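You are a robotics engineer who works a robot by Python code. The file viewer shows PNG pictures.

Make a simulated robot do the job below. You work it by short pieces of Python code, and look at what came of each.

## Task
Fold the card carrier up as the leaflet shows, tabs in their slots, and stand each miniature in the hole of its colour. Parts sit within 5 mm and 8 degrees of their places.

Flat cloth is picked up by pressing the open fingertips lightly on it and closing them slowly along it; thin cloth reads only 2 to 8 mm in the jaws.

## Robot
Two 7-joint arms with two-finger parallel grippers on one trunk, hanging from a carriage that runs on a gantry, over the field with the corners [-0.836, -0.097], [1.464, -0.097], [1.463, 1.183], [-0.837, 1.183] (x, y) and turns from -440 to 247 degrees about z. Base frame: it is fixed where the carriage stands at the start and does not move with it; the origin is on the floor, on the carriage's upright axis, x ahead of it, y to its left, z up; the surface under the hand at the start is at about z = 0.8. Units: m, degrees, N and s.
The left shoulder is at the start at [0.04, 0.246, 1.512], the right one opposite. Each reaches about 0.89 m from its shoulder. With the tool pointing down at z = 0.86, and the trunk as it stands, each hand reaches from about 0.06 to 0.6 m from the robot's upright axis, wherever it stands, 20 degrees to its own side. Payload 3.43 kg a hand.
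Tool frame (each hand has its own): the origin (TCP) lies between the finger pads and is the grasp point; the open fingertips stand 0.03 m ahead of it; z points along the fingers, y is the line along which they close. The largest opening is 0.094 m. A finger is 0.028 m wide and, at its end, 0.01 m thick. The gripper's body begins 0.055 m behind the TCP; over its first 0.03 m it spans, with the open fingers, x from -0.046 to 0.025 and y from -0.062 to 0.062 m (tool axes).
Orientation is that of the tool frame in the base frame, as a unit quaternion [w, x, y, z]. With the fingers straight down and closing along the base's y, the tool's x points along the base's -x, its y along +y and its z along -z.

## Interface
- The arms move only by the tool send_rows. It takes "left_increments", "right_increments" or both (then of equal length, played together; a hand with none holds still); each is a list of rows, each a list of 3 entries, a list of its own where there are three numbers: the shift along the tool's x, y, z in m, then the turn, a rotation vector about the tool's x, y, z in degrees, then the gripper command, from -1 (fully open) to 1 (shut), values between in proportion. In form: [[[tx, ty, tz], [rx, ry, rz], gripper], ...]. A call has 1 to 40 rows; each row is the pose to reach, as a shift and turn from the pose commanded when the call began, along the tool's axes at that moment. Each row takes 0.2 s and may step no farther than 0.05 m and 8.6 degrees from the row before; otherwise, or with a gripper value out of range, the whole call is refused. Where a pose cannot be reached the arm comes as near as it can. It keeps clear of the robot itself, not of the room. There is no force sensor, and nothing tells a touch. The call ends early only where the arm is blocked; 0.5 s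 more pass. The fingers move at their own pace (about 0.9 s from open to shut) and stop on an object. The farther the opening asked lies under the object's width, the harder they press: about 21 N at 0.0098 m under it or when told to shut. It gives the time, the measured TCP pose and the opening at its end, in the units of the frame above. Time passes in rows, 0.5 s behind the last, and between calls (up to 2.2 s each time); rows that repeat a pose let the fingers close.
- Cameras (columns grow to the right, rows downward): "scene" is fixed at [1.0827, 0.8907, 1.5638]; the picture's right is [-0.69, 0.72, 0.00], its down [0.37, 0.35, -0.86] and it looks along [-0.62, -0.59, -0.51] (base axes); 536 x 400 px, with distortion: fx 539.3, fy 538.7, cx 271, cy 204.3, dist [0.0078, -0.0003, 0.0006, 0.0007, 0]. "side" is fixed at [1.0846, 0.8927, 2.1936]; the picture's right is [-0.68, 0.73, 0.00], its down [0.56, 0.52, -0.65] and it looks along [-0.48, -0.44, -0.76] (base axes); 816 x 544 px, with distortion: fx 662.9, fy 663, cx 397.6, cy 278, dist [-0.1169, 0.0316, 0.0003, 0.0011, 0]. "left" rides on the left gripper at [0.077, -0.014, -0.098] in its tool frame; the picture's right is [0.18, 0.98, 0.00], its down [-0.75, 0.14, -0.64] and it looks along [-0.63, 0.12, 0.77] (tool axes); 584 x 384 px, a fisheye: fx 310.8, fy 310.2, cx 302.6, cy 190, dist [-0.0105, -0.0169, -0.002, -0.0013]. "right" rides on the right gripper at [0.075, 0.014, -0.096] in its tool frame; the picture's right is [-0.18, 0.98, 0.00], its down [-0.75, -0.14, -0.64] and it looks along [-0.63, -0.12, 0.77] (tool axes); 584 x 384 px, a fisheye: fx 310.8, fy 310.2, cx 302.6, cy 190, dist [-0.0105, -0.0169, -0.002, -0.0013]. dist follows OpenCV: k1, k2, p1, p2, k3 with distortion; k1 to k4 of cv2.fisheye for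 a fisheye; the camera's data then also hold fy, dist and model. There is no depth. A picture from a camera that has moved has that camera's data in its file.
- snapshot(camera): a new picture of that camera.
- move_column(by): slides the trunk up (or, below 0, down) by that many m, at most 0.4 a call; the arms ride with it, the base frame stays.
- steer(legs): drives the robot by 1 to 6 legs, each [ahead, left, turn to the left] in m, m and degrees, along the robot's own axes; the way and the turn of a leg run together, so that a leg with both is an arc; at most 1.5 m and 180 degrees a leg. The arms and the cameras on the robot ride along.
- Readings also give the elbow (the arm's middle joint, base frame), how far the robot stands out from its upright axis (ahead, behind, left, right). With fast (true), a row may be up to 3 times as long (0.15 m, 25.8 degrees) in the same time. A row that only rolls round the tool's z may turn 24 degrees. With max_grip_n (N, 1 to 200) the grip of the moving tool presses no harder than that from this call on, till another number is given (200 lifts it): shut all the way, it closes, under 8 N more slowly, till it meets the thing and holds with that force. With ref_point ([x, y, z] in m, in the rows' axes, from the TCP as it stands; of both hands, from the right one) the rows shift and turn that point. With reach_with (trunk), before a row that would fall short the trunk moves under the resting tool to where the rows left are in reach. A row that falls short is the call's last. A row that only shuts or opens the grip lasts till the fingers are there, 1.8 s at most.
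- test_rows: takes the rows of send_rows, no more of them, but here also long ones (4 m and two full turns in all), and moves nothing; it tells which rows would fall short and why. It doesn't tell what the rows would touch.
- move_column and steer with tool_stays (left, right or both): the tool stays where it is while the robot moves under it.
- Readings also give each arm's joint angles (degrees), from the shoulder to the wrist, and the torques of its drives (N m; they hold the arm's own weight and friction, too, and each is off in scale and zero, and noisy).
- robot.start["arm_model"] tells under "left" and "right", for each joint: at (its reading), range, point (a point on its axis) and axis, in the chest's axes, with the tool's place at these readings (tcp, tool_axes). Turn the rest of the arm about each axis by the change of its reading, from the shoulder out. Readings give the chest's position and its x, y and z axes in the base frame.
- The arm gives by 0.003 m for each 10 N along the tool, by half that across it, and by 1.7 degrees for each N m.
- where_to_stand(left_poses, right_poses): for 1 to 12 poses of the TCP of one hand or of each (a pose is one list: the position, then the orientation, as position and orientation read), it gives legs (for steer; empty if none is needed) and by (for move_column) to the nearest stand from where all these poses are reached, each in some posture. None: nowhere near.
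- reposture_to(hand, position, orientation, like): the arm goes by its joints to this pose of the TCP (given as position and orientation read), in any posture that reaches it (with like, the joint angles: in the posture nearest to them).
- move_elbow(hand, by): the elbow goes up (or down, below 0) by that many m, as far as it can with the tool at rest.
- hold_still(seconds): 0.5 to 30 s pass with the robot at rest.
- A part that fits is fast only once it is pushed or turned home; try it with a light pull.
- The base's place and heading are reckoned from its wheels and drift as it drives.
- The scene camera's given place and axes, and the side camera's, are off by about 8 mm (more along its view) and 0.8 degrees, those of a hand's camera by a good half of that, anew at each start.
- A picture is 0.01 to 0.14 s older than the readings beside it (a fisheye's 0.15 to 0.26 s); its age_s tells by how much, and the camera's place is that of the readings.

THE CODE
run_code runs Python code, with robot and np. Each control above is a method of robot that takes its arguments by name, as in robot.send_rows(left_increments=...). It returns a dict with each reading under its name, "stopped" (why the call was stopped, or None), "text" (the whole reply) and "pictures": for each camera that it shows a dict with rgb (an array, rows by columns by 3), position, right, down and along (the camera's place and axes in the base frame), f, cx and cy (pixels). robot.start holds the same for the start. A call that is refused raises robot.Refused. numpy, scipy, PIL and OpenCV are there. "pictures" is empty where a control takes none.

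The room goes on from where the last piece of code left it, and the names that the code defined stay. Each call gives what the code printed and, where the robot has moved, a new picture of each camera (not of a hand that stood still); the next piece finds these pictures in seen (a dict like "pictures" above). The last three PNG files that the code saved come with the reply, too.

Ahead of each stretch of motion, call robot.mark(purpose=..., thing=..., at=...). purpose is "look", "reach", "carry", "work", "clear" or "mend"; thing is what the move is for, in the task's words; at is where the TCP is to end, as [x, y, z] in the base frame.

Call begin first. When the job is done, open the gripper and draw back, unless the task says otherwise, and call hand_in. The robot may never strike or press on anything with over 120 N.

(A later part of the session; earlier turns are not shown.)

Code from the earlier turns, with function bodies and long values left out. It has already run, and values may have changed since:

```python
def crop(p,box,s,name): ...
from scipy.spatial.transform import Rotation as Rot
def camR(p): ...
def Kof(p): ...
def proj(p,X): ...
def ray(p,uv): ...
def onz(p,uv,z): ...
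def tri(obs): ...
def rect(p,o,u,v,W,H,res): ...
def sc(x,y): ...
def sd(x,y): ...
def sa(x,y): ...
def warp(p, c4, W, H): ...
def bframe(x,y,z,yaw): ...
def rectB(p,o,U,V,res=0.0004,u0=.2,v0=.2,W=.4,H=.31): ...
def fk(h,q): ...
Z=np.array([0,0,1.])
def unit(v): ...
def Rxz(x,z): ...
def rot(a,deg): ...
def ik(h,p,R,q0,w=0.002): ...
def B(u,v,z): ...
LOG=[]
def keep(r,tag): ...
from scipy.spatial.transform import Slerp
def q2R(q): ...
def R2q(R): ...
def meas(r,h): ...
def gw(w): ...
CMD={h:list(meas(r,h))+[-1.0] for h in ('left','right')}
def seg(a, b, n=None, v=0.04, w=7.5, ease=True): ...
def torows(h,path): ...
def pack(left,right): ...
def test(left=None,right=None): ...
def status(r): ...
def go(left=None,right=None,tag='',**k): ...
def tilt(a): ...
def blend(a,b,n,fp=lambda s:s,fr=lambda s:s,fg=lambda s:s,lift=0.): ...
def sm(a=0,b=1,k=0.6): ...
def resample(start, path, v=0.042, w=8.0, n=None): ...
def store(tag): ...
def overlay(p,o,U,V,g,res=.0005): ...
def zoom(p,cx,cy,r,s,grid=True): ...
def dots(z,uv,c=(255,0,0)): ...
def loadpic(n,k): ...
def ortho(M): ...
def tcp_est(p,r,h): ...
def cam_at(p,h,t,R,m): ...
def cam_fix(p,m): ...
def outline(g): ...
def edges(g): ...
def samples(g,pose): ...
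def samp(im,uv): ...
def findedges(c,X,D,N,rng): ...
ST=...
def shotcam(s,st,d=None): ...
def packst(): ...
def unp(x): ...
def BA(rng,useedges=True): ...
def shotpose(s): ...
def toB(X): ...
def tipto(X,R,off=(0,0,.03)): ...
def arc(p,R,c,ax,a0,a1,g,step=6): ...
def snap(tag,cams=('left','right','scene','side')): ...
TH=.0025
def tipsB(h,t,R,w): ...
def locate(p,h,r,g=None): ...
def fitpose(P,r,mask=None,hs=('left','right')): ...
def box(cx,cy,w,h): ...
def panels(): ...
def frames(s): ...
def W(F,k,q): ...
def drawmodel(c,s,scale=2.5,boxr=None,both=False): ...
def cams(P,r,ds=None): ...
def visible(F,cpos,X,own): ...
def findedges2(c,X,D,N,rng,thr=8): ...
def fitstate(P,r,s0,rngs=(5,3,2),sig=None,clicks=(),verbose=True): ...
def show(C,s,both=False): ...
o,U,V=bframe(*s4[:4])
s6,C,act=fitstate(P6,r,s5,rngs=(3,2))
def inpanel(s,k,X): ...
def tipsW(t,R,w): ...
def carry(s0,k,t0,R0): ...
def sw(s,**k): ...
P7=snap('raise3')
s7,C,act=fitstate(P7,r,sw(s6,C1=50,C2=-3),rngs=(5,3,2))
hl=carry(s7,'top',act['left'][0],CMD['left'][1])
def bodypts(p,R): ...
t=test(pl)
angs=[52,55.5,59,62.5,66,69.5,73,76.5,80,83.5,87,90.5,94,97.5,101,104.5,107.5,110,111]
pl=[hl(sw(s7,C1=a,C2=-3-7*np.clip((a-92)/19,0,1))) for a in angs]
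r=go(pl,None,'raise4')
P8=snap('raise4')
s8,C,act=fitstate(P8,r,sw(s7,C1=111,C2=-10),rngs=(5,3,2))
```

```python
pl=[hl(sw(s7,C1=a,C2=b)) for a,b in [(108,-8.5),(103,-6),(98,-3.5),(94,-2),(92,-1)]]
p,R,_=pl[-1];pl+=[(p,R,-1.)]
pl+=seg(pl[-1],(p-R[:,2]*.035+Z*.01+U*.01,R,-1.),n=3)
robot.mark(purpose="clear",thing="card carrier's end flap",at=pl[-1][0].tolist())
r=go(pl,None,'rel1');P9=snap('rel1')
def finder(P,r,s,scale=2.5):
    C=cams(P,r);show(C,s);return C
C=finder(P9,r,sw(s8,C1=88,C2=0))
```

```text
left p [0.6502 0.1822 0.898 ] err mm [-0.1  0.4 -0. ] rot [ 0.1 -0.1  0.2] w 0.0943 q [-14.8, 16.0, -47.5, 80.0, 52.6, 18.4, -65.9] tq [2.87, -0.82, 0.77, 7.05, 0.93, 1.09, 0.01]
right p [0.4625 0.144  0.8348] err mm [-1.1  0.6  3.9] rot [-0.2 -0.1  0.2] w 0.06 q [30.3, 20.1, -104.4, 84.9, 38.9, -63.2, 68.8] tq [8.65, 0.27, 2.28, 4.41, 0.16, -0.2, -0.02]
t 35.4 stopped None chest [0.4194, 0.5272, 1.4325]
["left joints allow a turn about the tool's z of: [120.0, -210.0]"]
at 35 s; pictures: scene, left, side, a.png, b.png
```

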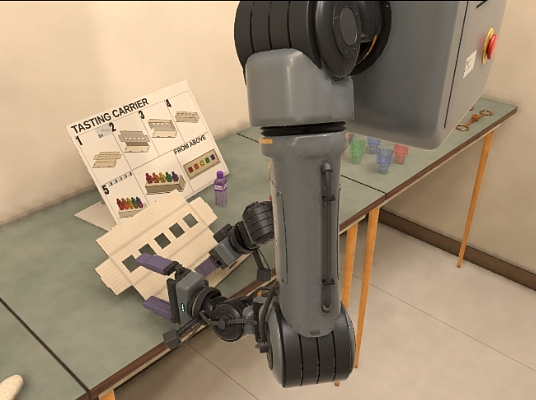

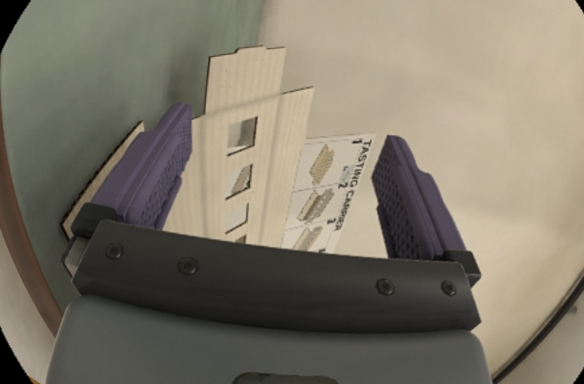

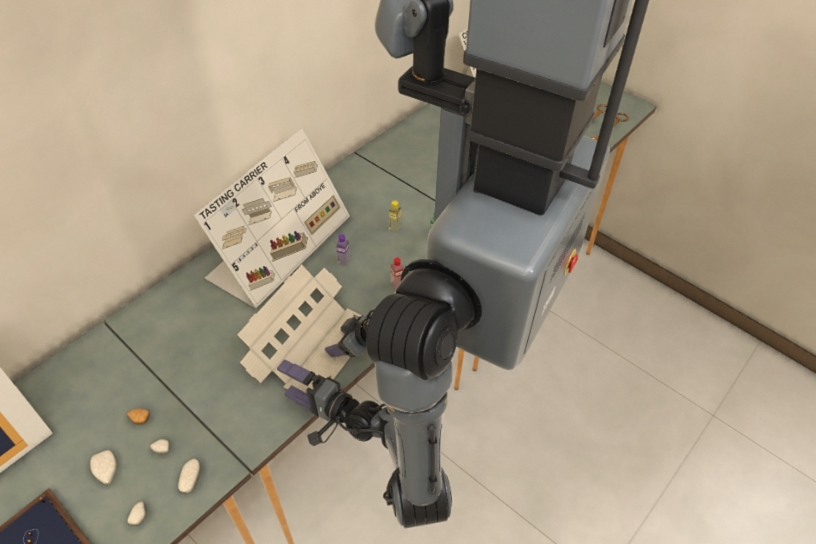

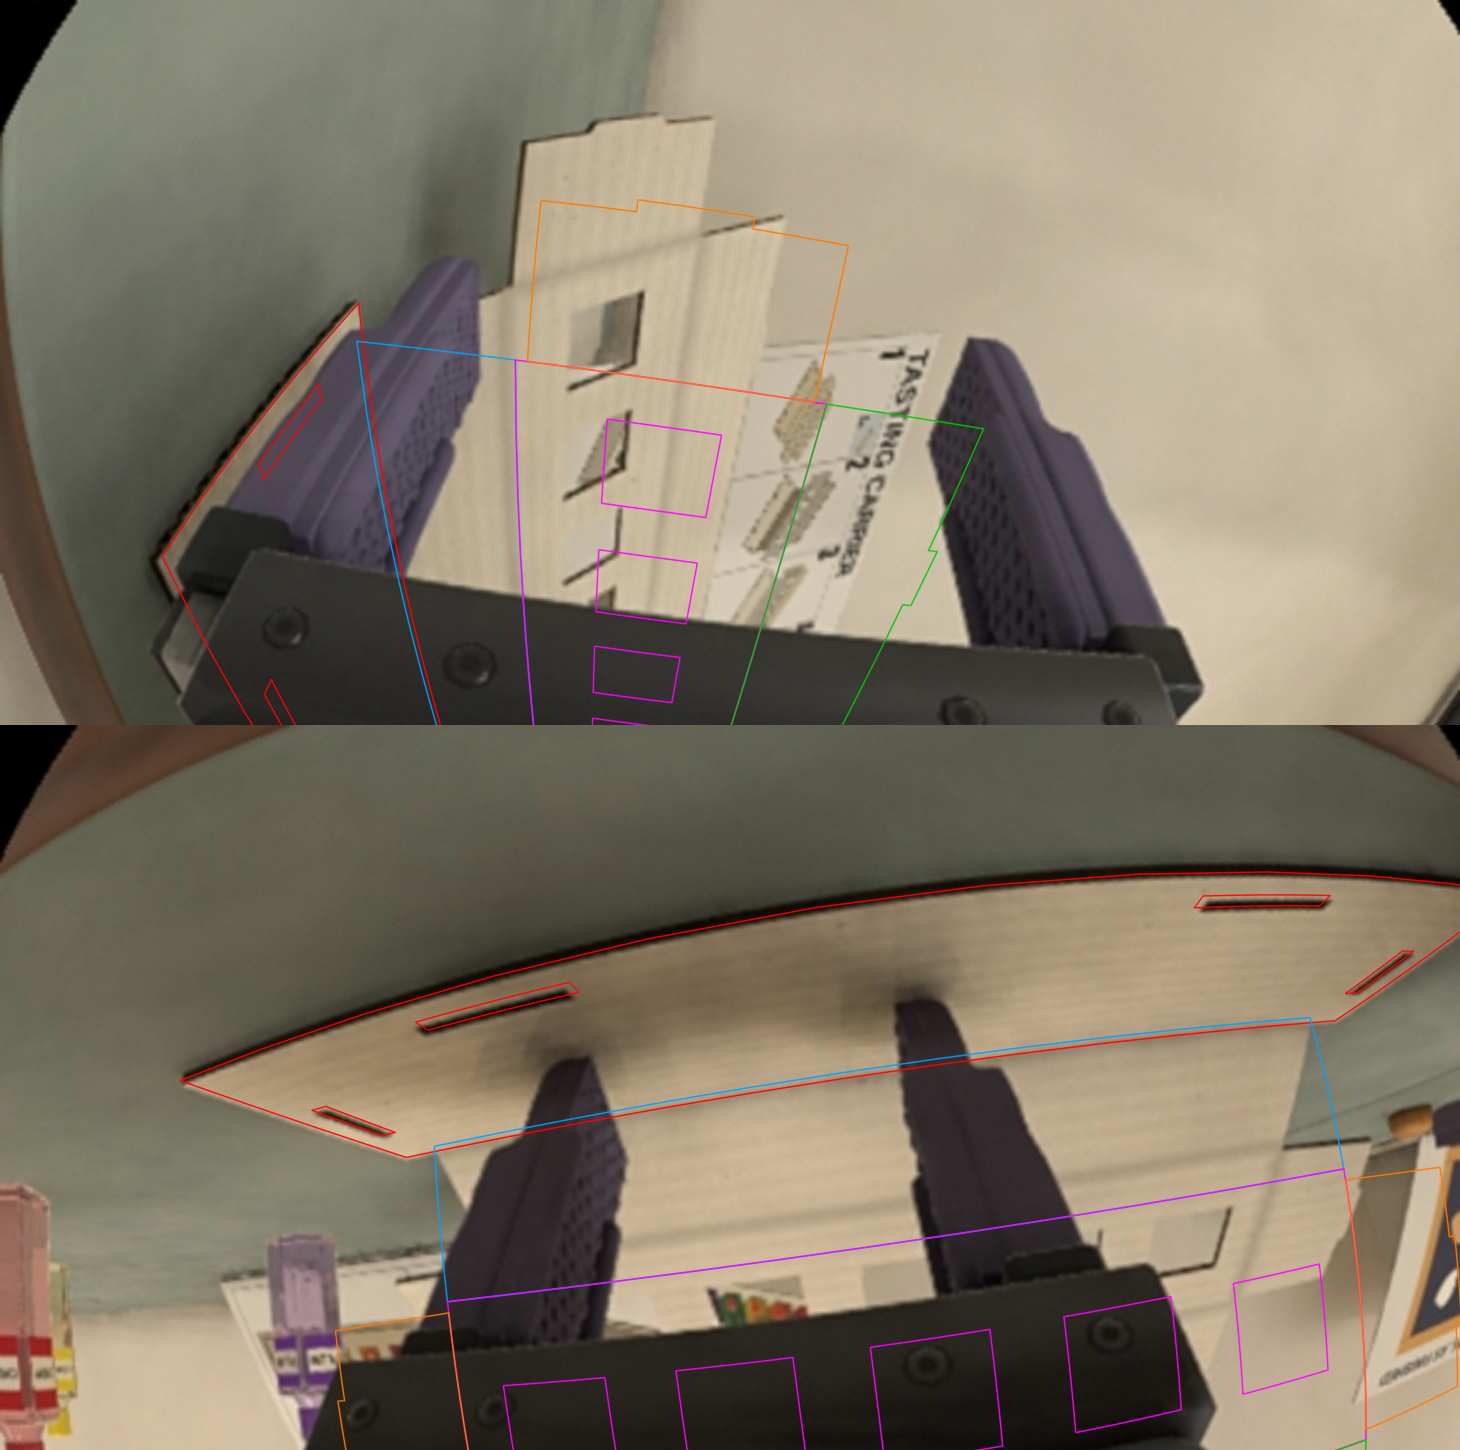

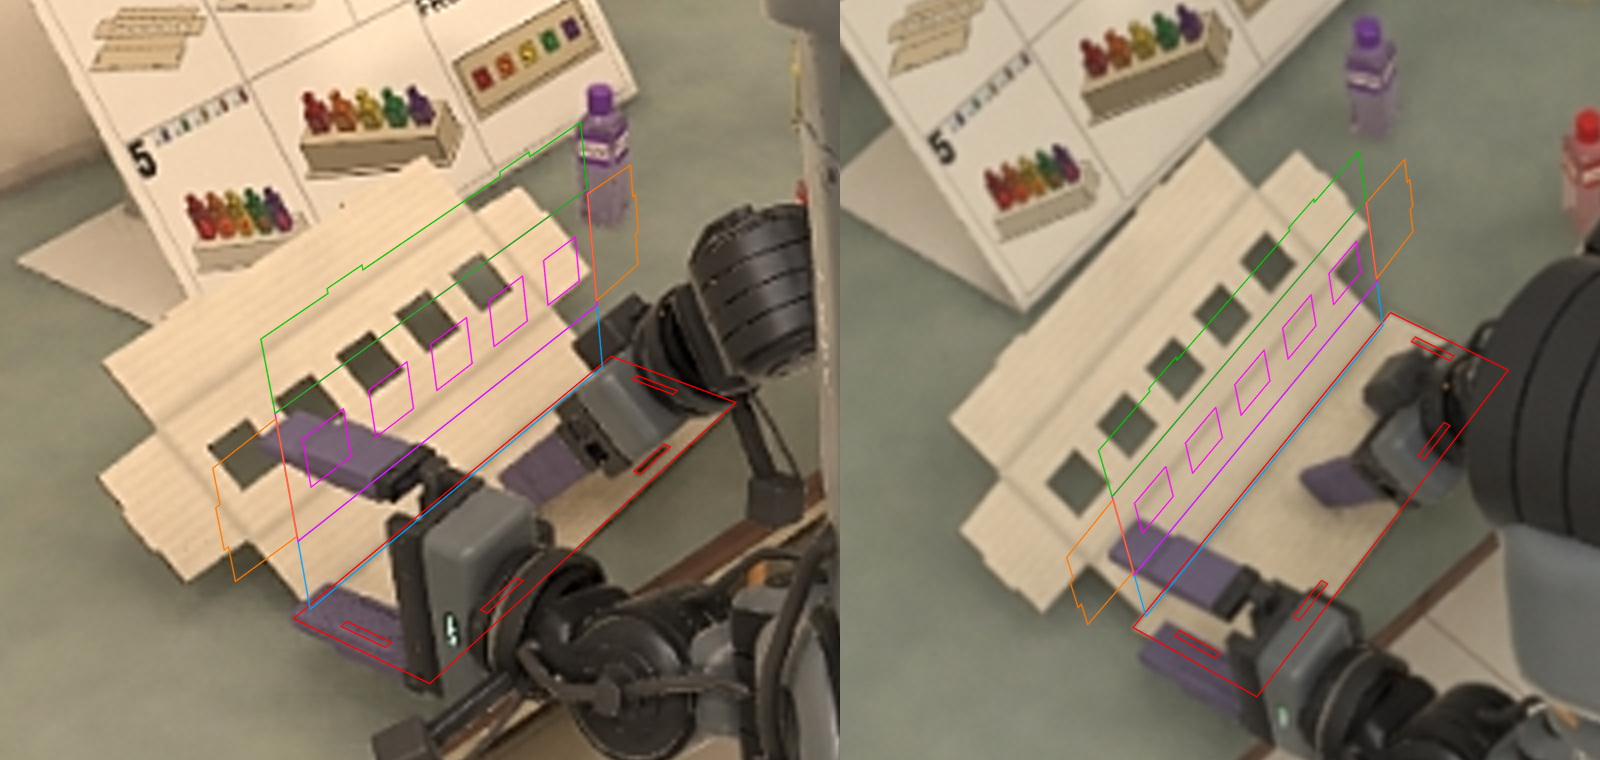

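```python
s9,C,act=fitstate(P9,r,sw(s7,C1=42,C2=-2),rngs=(8,5,3,2))
P9b=snap('rel1b')
s9,C,act=fitstate(P9b,r,s9,rngs=(5,3,2));show(C,s9)
print({k:p['age_s'] for k,p in P9b.items()})
crop(P9b['left'],(270,120,400,260),8,'c.png')
for L_ in LOG[2:]: print(L_['tag'],L_['r']['t'],L_['r']['left_joint torques'],L_['r']['right_joint torques'])
```

```text
state [ 0.5067  0.0898  0.8022 11.6496 41.5392 -0.2348 -1.0527  0.7457 -0.1659]
sd    [0.0002 0.0002 0.0002 0.063  0.318  0.4731 0.6688 0.3611 0.6881]
{'left:base': (23, 0.15), 'left:wall': (2, 0.12), 'left:top': (70, 0.19), 'left:front': (27, 0.26), 'left:endL': (36, 0.25), 'right:base': (160, 0.07), 'right:wall': (16, 0.12), 'right:top': (47, 0.23), 'right:front': (1, 1.57), 'right:endL': (34, 0.13), 'right:endR': (4, 0.08), 'scene:base': (54, 0.09), 'scene:wall': (15, 0.07), 'scene:top': (125, 0.08), 'scene:front': (61, 0.15), 'scene:endL': (36, 0.07), 'scene:endR': (36, 0.04), 'side:base': (44, 0.13), 'side:wall': (22, 0.12), 'side:top': (140, 0.08), 'side:front': (82, 0.13), 'side:endL': (36, 0.07), 'side:endR': (36, 0.1)}
state [ 0.5068  0.0899  0.8024 11.6474 41.4946 -0.2042 -1.03    0.7776 -0.1967]
sd    [0.0002 0.0002 0.0002 0.0633 0.3168 0.4709 0.6977 0.3596 0.6857]
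{'left:base': (22, 0.13), 'left:wall': (2, 0.11), 'left:top': (71, 0.18), 'left:front': (24, 0.26), 'left:endL': (36, 0.23), 'right:base': (159, 0.08), 'right:wall': (16, 0.1), 'right:top': (45, 0.21), 'right:front': (1, 1.39), 'right:endL': (34, 0.13), 'right:endR': (4, 0.07), 'scene:base': (52, 0.08), 'scene:wall': (15, 0.06), 'scene:top': (125, 0.09), 'scene:front': (62, 0.16), 'scene:endL': (36, 0.09), 'scene:endR': (36, 0.04), 'side:base': (44, 0.13), 'side:wall': (22, 0.12), 'side:top': (140, 0.07), 'side:front': (82, 0.13), 'side:endL': (36, 0.07), 'side:endR': (36, 0.11)}
{'left': 0.236, 'right': 0.22, 'scene': 0.036, 'side': 0.044}
pre1 9.9 [15.48, -2.21, -0.06, 9.23, -0.04, 0.0, -0.02] [9.44, -3.73, 0.62, 7.97, -0.09, 0.14, -0.14]
pre2 11.9 [15.58, -2.58, 0.63, 8.78, -0.08, -0.08, -0.01] [11.43, -1.3, 3.73, 5.49, 0.86, 0.13, -0.18]
pinch 14.3 [13.41, -2.48, 0.38, 6.06, -0.08, 0.02, -0.08] [8.95, -0.6, 1.92, 4.38, -0.07, 0.09, -0.01]
raise1 16.1 [12.76, -2.74, 1.38, 9.92, 0.01, 0.44, -0.05] [7.84, -0.53, 2.09, 3.67, 0.1, -0.04, 0.03]
raise2 19.9 [3.74, -1.94, -0.1, 5.93, 0.97, 0.91, -0.07] [8.44, 0.49, 2.16, 4.36, 0.06, -0.1, 0.13]
back 23.7 [15.72, -2.6, 0.11, 8.84, -0.01, -0.05, -0.03] [8.35, -0.01, 2.36, 4.42, -0.13, 0.14, -0.02]
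pinch2 26.0 [14.45, -2.41, 0.69, 7.49, -0.14, -0.39, -0.02] [8.63, 0.57, 2.78, 4.37, 0.04, 0.09, -0.04]
raise3 28.6 [8.48, -0.92, 1.35, 9.88, 0.05, 0.94, -0.22] [8.53, 0.35, 2.16, 4.17, 0.03, -0.09, 0.08]
raise4 32.8 [1.25, -1.75, -1.22, 3.81, 0.08, 0.13, -0.02] [8.94, 0.52, 2.75, 3.24, 0.23, 0.0, 0.13]
rel1 35.4 [2.87, -0.82, 0.77, 7.05, 0.93, 1.09, 0.01] [8.65, 0.27, 2.28, 4.41, 0.16, -0.2, -0.02]
at 35 s; pictures: a.png, b.png, c.png
```

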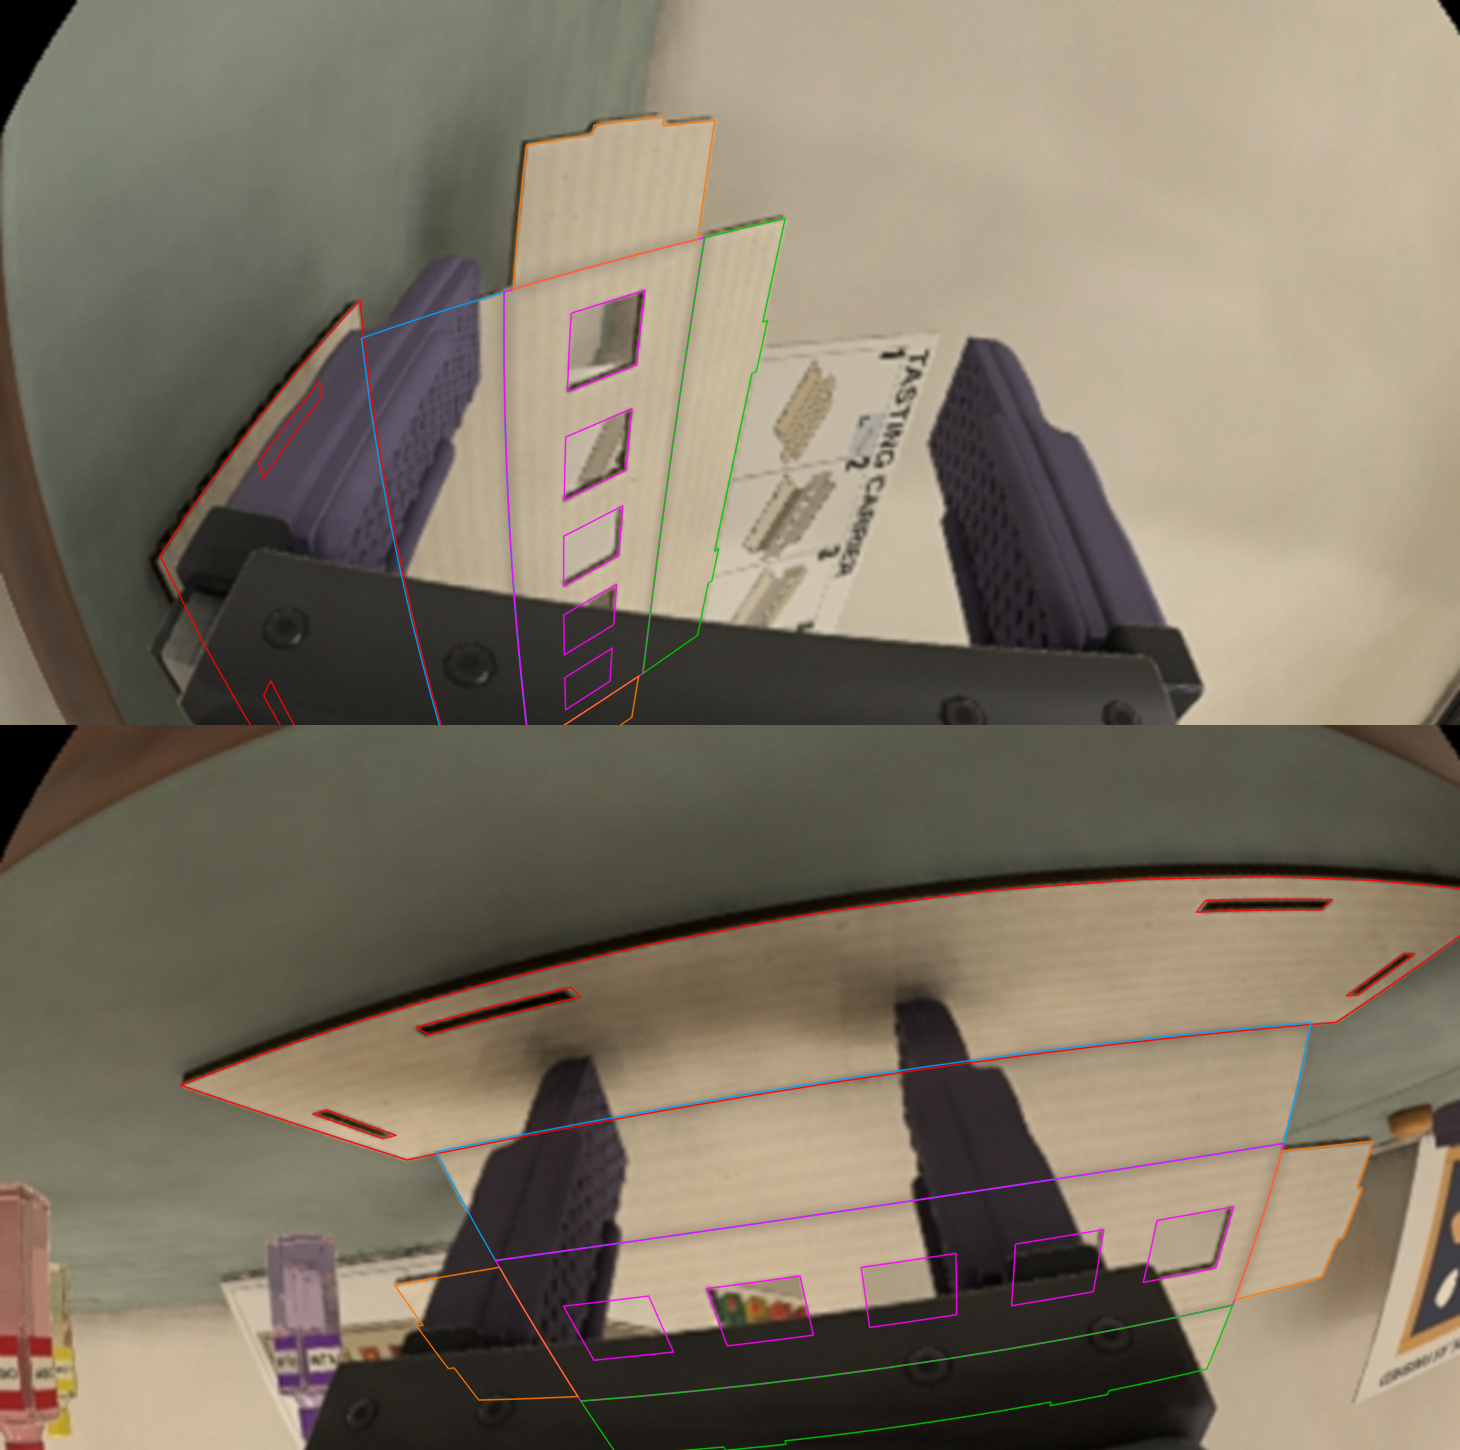

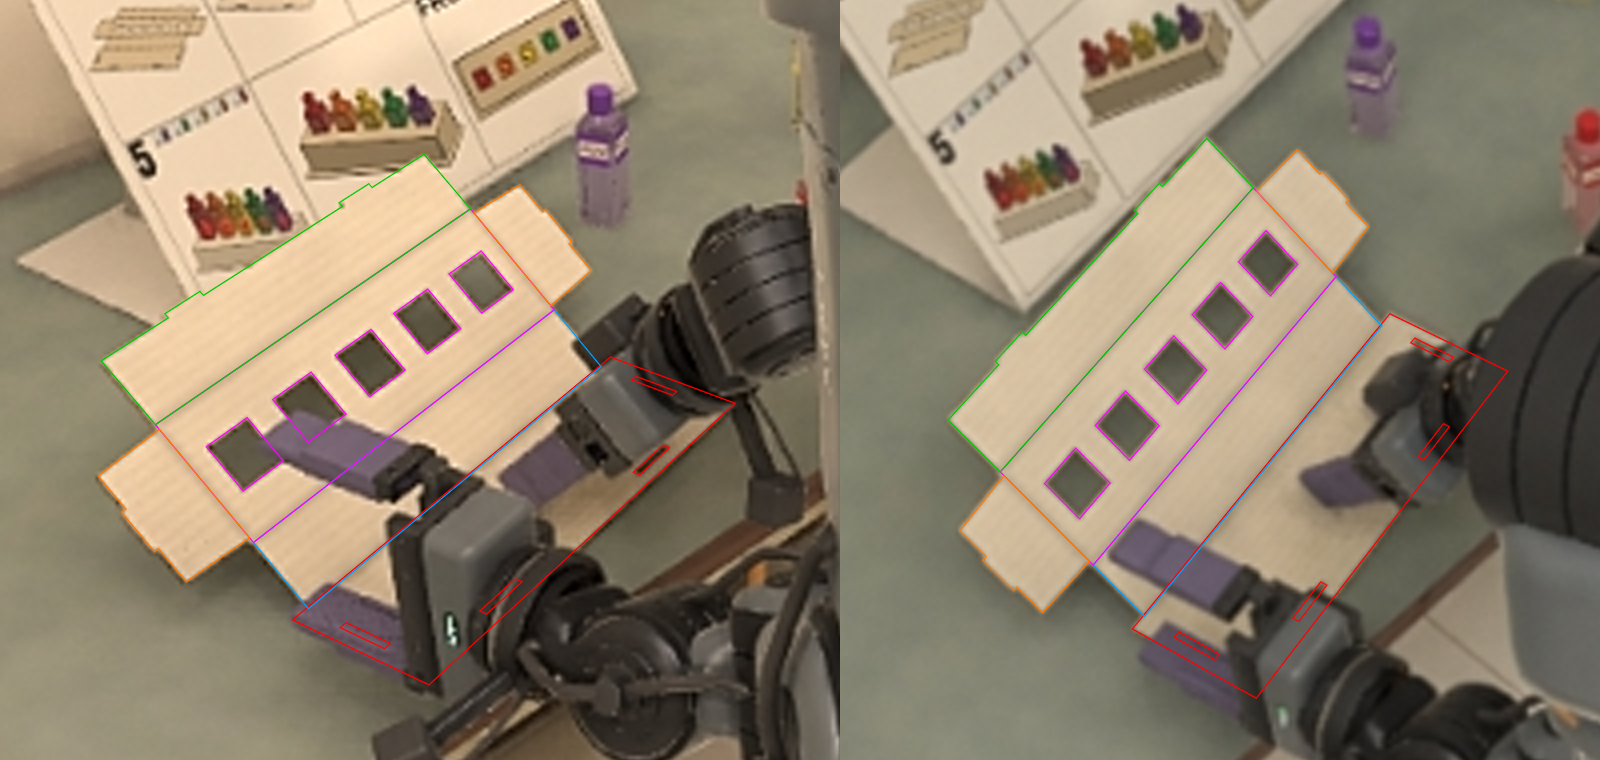

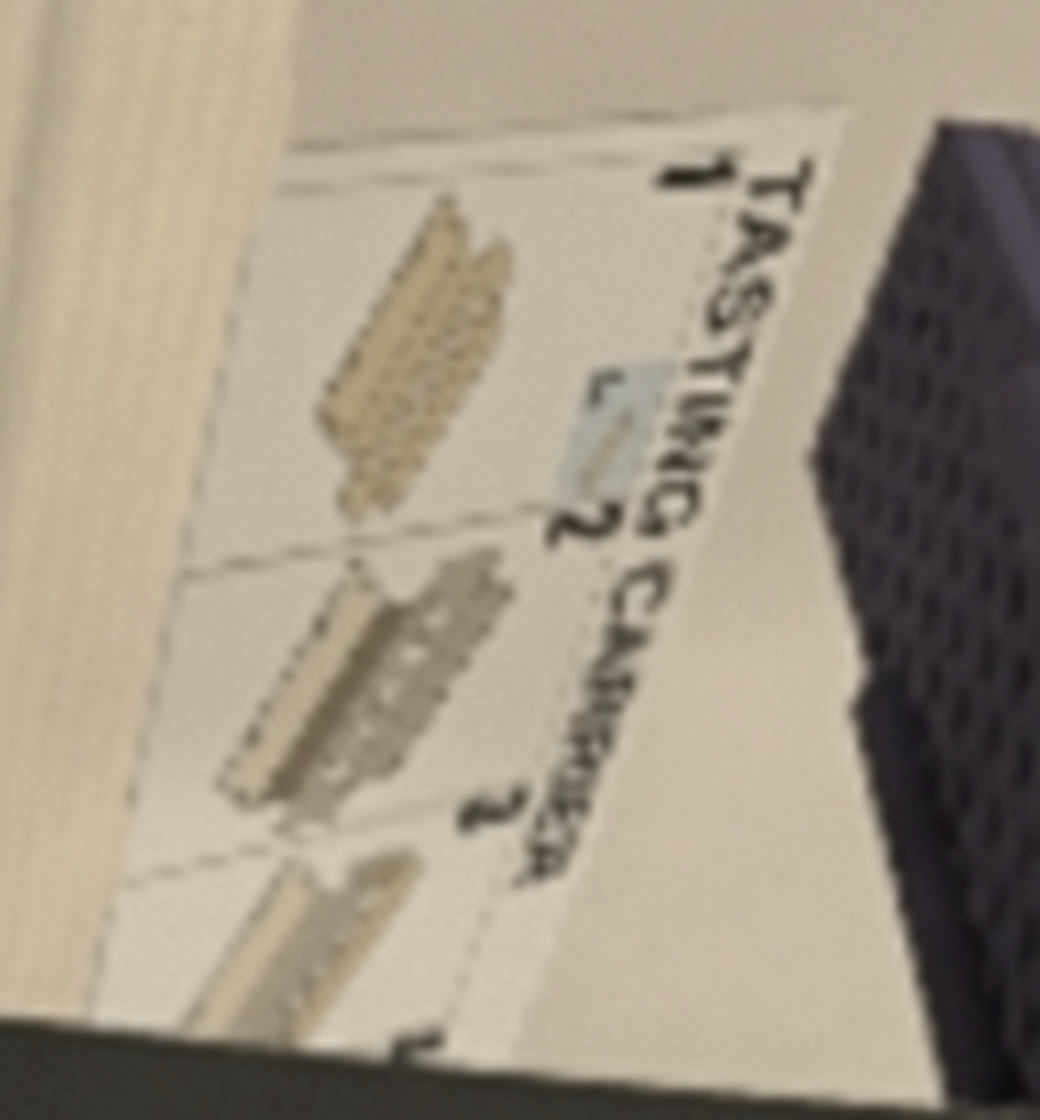

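```python
ST['pose']=s9[:4].copy();ST['pose'][2]=.8021;s9[2]=.8021;o,U,V=bframe(*s9[:4]);AX=-U
F=frames(s9);print(toB(W(F,'front',[.069,.1717,-TH]))*1000)
from scipy.interpolate import CubicSpline, PchipInterpolator
from scipy.spatial.transform import RotationSpline
def via(start,wps,n=80,v=.042,w=8.0):
    P=[tuple(start)]+list(wps);c=[0.]
    for a,b in zip(P[:-1],P[1:]): c.append(c[-1]+max(np.linalg.norm(b[0]-a[0])/v,np.degrees(Rot.from_matrix(a[1].T@b[1]).magnitude())/w,1e-3))
    c=np.array(c);ts=np.linspace(0,c[-1],n+1)[1:]
    ps=PchipInterpolator(c,np.array([(p[0]-o)@np.array([U,V,Z]).T for p in P]))(ts)@np.array([U,V,Z])+o
    Rs=Slerp(c,Rot.from_matrix([p[1] for p in P]))(np.clip(ts,0,c[-1])).as_matrix()
    gs=[P[min(np.searchsorted(c,t-1e-9),len(P)-1)][2] for t in ts]
    out=resample(start,list(zip(ps,Rs,gs)),v,w)
    allowed=np.array([p[2] for p in P[1:]])
    return [(p,R,float(allowed[np.argmin(np.abs(allowed-g))])) for p,R,g in out]
RV=Rxz(U,-Z);g60=gw(.06);u0=.05
wp=[(tipto(B(.13,.0,.17),Rxz(U,tilt(45))),Rxz(U,tilt(45)),g60),(tipto(B(u0+.01,.105,.15),Rxz(U,tilt(4))),Rxz(U,tilt(4)),g60),(tipto(B(u0,.113,.094),RV),RV,g60)]
pl=via(CMD['left'],wp)
sweep=[(tipto(B(u0,.171*np.cos(np.radians(a))-.03,.170*np.sin(np.radians(a))-.018),RV),RV,g60) for a in (41,46,52,58,64,69,72)]
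pl+=sweep[:-1];end=tipto(B(u0,.022,.149),RV);pl+=[(end,RV,g60),(end,RV,1.)]
print(len(pl));print(np.round([toB(p+R[:,2]*.03)*1000 for p,R,g in pl]))
t=test(pl)
```

```text
[[ 69.     130.2609 110.5815]]
21
[[158. -31. 106.]
 [155. -28. 128.]
 [150. -23. 147.]
 [144. -16. 161.]
 [137.  -8. 169.]
 [129.   1. 170.]
 [118.  17. 167.]
 [104.  41. 163.]
 [ 88.  67. 160.]
 [ 73.  90. 155.]
 [ 61. 104. 150.]
 [ 52. 112. 115.]
 [ 50. 113.  94.]
 [ 50.  99.  94.]
 [ 50.  89. 104.]
 [ 50.  75. 116.]
 [ 50.  61. 126.]
 [ 50.  45. 135.]
 [ 50.  31. 141.]
 [ 50.  22. 149.]
 [ 50.  22. 149.]]
every row is in reach
at 35 s; pictures: scene, side
```

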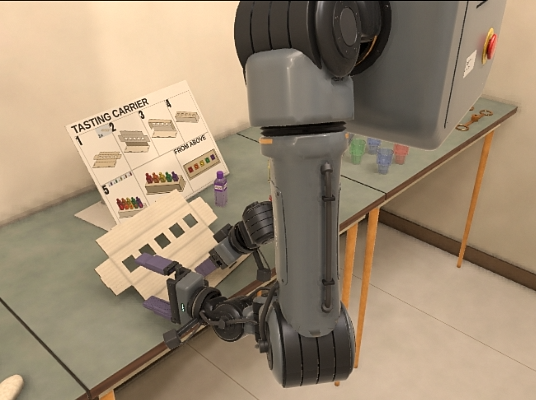

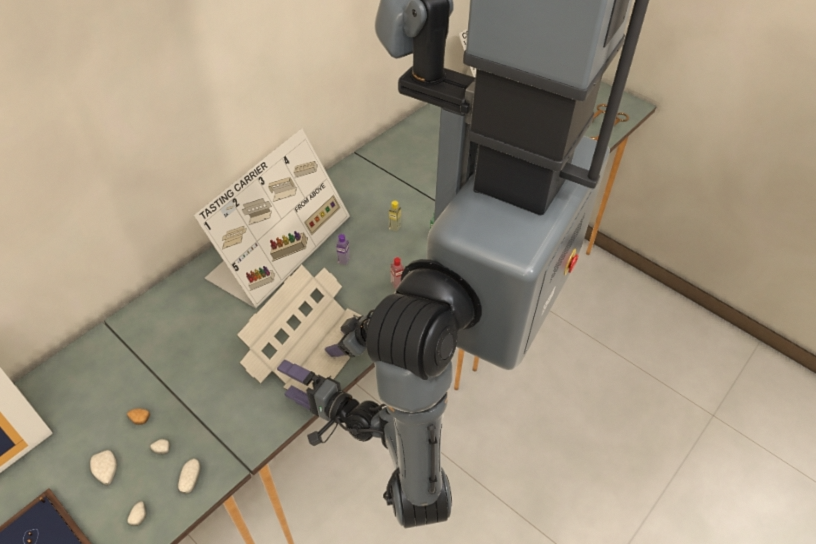

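```python
robot.mark(purpose="reach",thing="card carrier's long flap",at=end.tolist())
r=go(pl,None,'pinch3',max_grip_n=20);P10=snap('pinch3')
s10,C,act=fitstate(P10,r,sw(s9,C1=74,C2=10,C3=6),rngs=(10,6,3,2));show(C,s10)
print(inpanel(s10,'front',tipsW(*act['left'],r['left_width']))*1000)
```

```text
left p [0.5611 0.0772 0.9809] err mm [ 0.9 -1.3 -0.2] rot [ 0.1  0.  -0.2] w 0.0024 q [18.9, -1.3, -39.0, 86.5, 42.3, -106.3, -93.7] tq [14.22, -5.94, 1.9, 8.21, -0.03, 0.02, -0.01]
right p [0.4625 0.1439 0.8348] err mm [-1.1  0.5  3.9] rot [-0.2 -0.1  0.2] w 0.06 q [30.3, 20.1, -104.3, 84.9, 38.9, -63.3, 68.8] tq [7.81, 0.42, 2.58, 3.9, 0.07, -0.04, -0.02]
t 40.8 stopped None chest [0.4194, 0.5271, 1.4325]
["left joints allow a turn about the tool's z of: [120.0, -50.0]"]
state [ 0.5061  0.0896  0.8021 11.645  76.9734  4.1968  9.1695  1.1222  0.1386]
sd    [0.0002 0.0003 0.0002 0.0767 0.3936 0.637  0.8355 0.5782 1.0104]
{'left:base': (86, 0.08), 'left:top': (42, 0.22), 'right:base': (160, 0.11), 'right:wall': (10, 0.2), 'right:top': (15, 0.25), 'right:endL': (11, 0.66), 'right:endR': (5, 1.02), 'scene:base': (101, 0.06), 'scene:wall': (11, 0.08), 'scene:top': (74, 0.09), 'scene:front': (30, 0.47), 'scene:endL': (36, 0.05), 'side:base': (71, 0.09), 'side:wall': (21, 0.13), 'side:top': (84, 0.08), 'side:front': (44, 0.16), 'side:endL': (36, 0.09), 'side:endR': (36, 0.07)}
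[[ 64.8398 152.1908  -0.5894]
 [ 64.8352 152.1774  -2.9893]
 [ 38.0399 152.237   -0.5377]
 [ 38.0353 152.2237  -2.9376]]
at 41 s; pictures: scene, left, side, a.png, b.png
```

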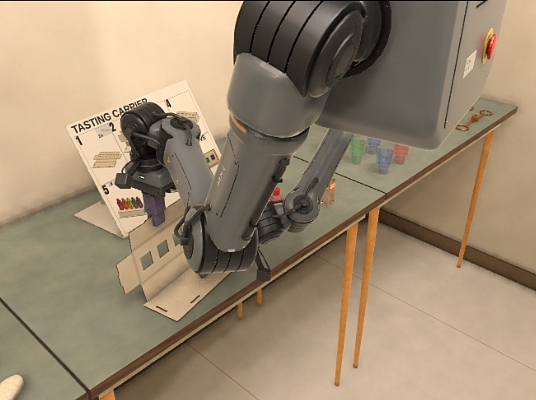

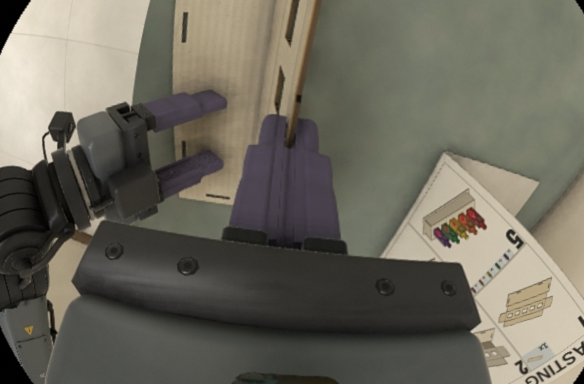

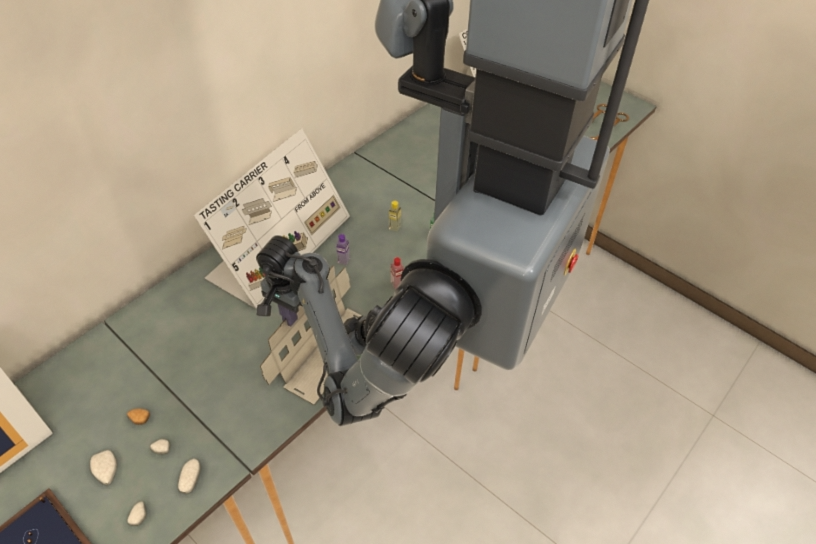

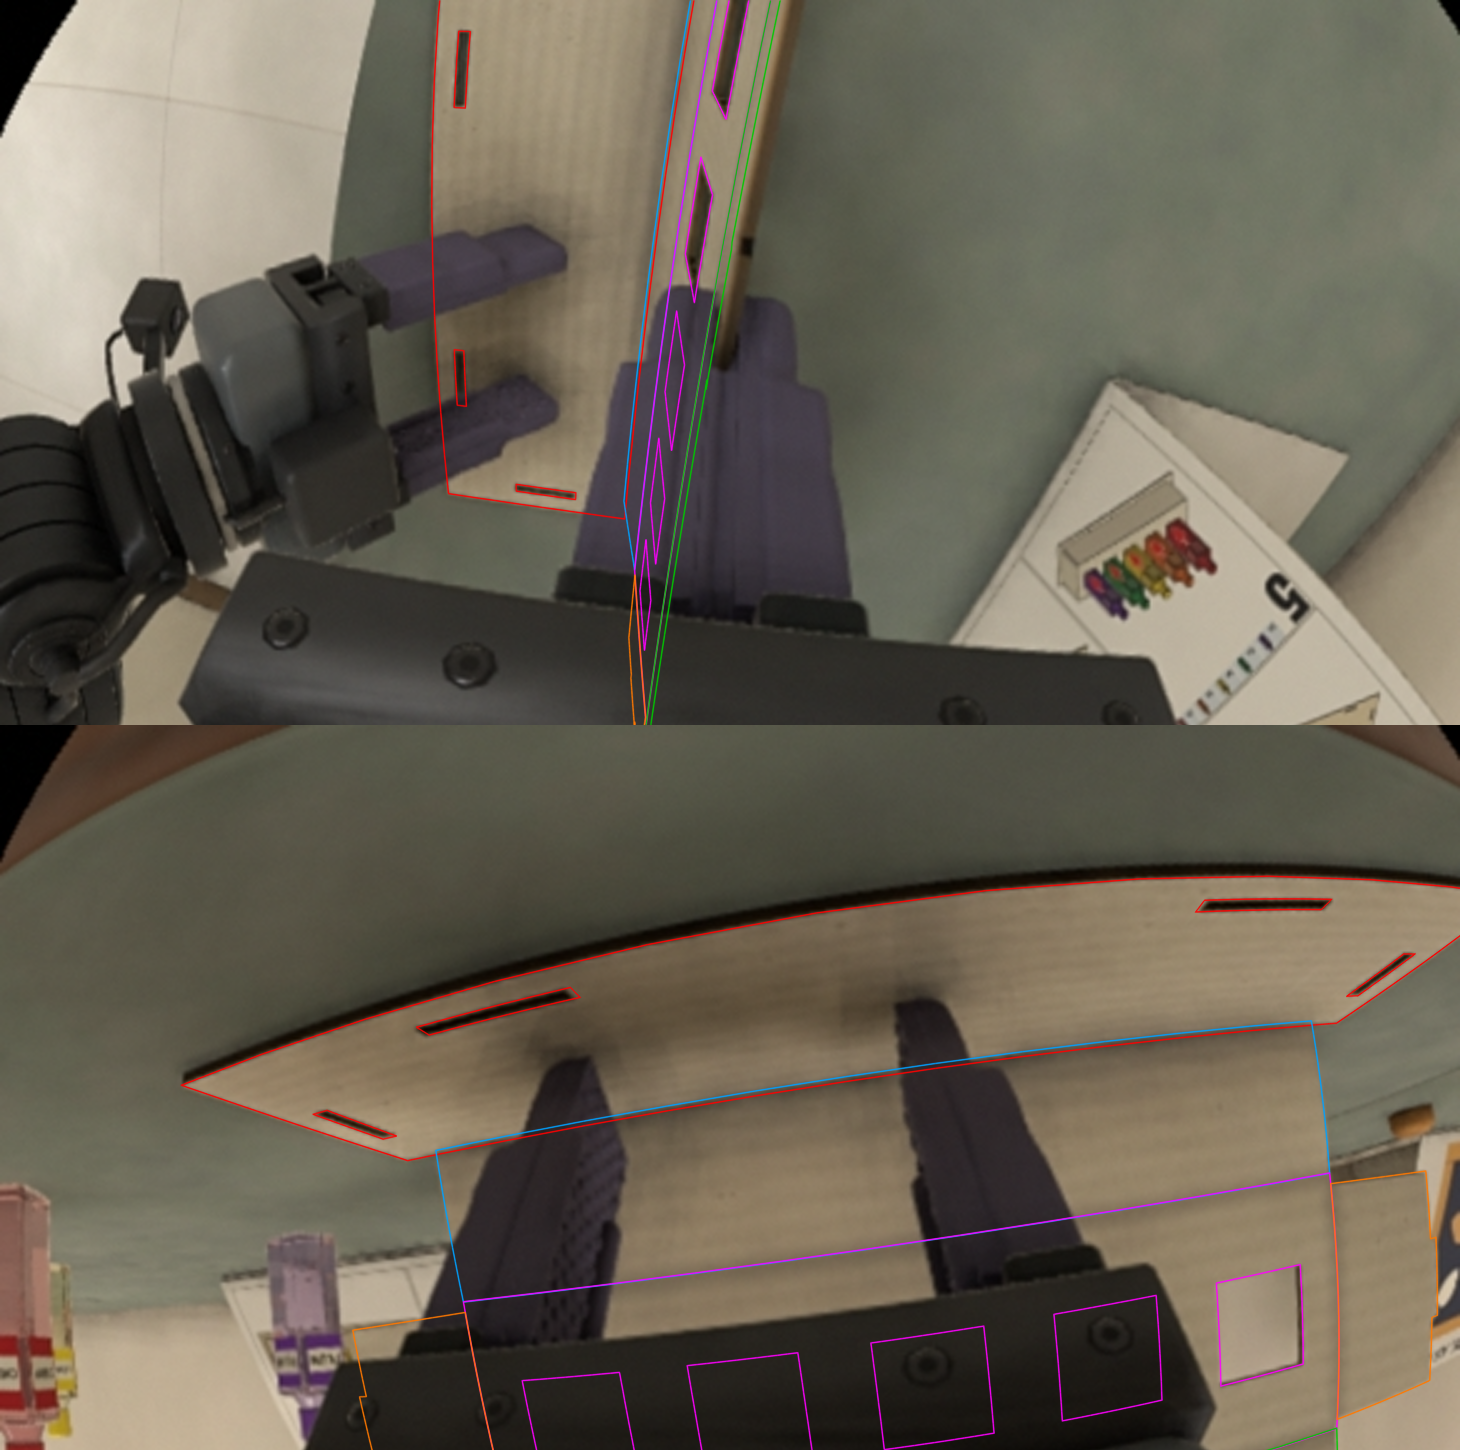

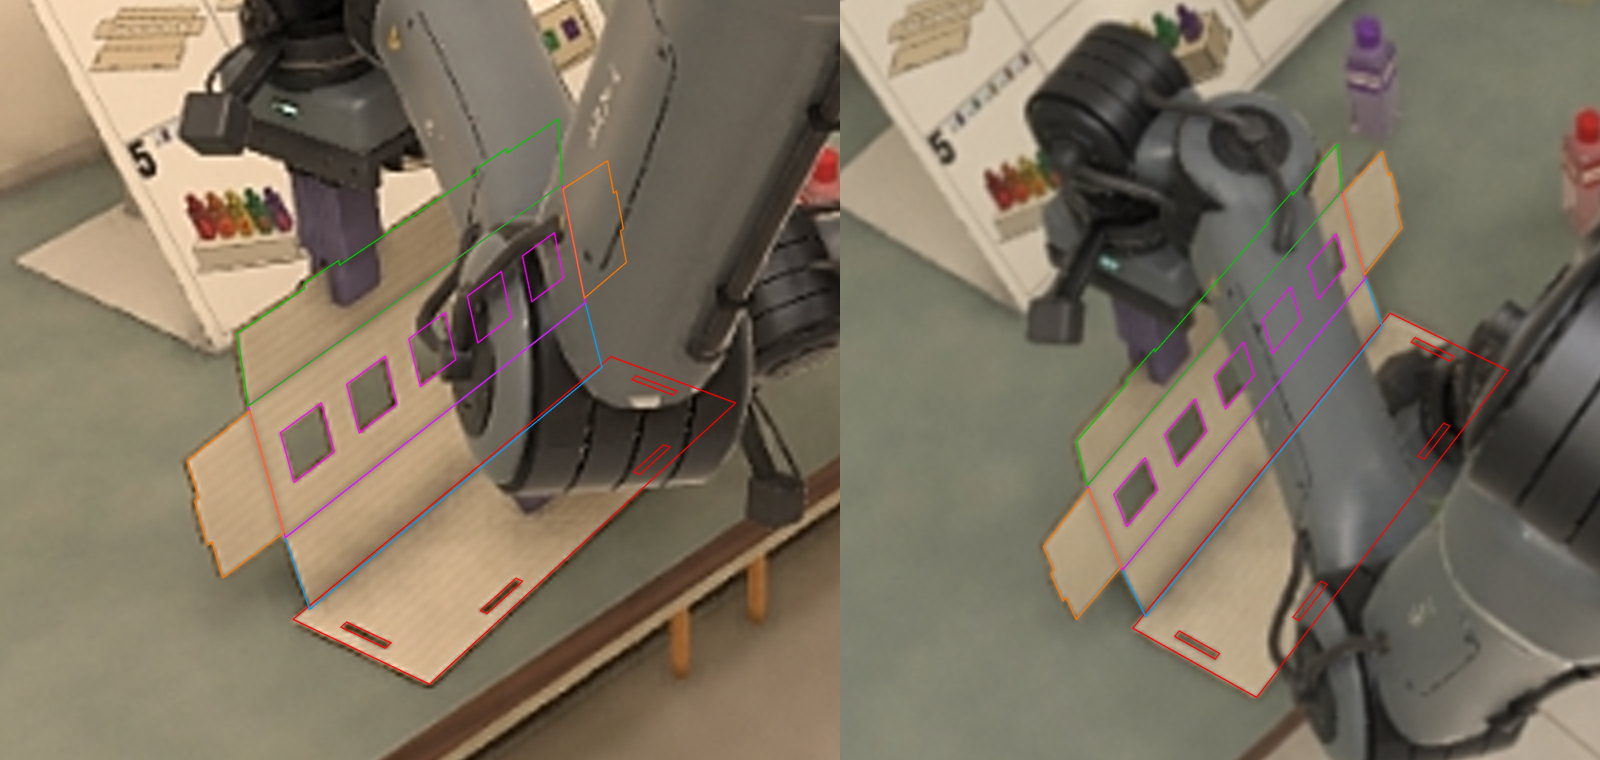

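```python
hl=carry(s10,'front',CMD['left'][0]+np.array([.0005,-.0006,0]),CMD['left'][1])
sts=[]
for t_ in np.linspace(0,1,17)[1:]:
    e=sm()(t_);c1=s10[4]+(1.0-s10[4])*e;c2=s10[5]+(18-s10[5])*min(1,e*2.5);ab=s10[4:7].sum()+(113-s10[4:7].sum())*e
    sts.append(sw(s10,C1=c1,C2=c2,C3=ab-c1-c2))
pl=[hl(s) for s in sts];t=test(pl)
if 'short' not in t['text']:
    robot.mark(purpose="work",thing="card carrier: fold the long flap",at=pl[-1][0].tolist())
    r=go(pl,None,'fold3');P11=snap('fold3')
    s11,C,act=fitstate(P11,r,sts[-1],rngs=(6,3,2));show(C,s11)
    print(inpanel(s11,'front',tipsW(*act['left'],r['left_width']))*1000)
```

```text
every row is in reach
left p [0.5764 0.0022 0.8821] err mm [ 0.4 -1.1  1.5] rot [-0.2 -0.1 -0.2] w 0.0024 q [13.8, -8.7, -26.9, 69.4, 26.3, -62.5, -88.2] tq [10.95, -6.56, -1.53, 7.32, 0.03, -0.59, -0.02]
right p [0.4625 0.1439 0.8348] err mm [-1.1  0.5  3.9] rot [-0.1 -0.1  0.1] w 0.06 q [30.3, 20.2, -104.3, 85.1, 38.9, -63.4, 68.8] tq [8.98, 0.3, 3.26, 4.24, 0.11, 0.04, 0.02]
t 44.4 stopped None chest [0.4195, 0.5267, 1.432]
["left joints allow a turn about the tool's z of: [250.0, 0.0]"]
state [ 0.5062  0.0892  0.8015 11.7449 11.8402  3.346  99.6745  0.9151 -0.0077]
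sd    [0.0002 0.0002 0.0002 0.065  0.2796 0.4505 0.5593 0.3657 0.5742]
{'left:base': (29, 0.31), 'left:top': (80, 0.15), 'right:base': (161, 0.12), 'right:wall': (17, 0.17), 'right:top': (92, 0.12), 'right:endL': (36, 0.27), 'right:endR': (12, 0.34), 'scene:base': (101, 0.1), 'scene:wall': (17, 0.07), 'scene:top': (140, 0.08), 'scene:front': (34, 0.13), 'scene:endL': (36, 0.19), 'scene:endR': (14, 0.33), 'side:base': (99, 0.1), 'side:wall': (22, 0.12), 'side:top': (78, 0.08), 'side:front': (8, 1.06), 'side:endL': (36, 0.15), 'side:endR': (31, 0.13)}
[[ 64.9336 152.0849  -0.6283]
 [ 64.9285 151.9926  -3.0265]
 [ 38.1337 152.1694  -0.575 ]
 [ 38.1287 152.0772  -2.9733]]
at 44 s; pictures: scene, left, side, a.png, b.png
```

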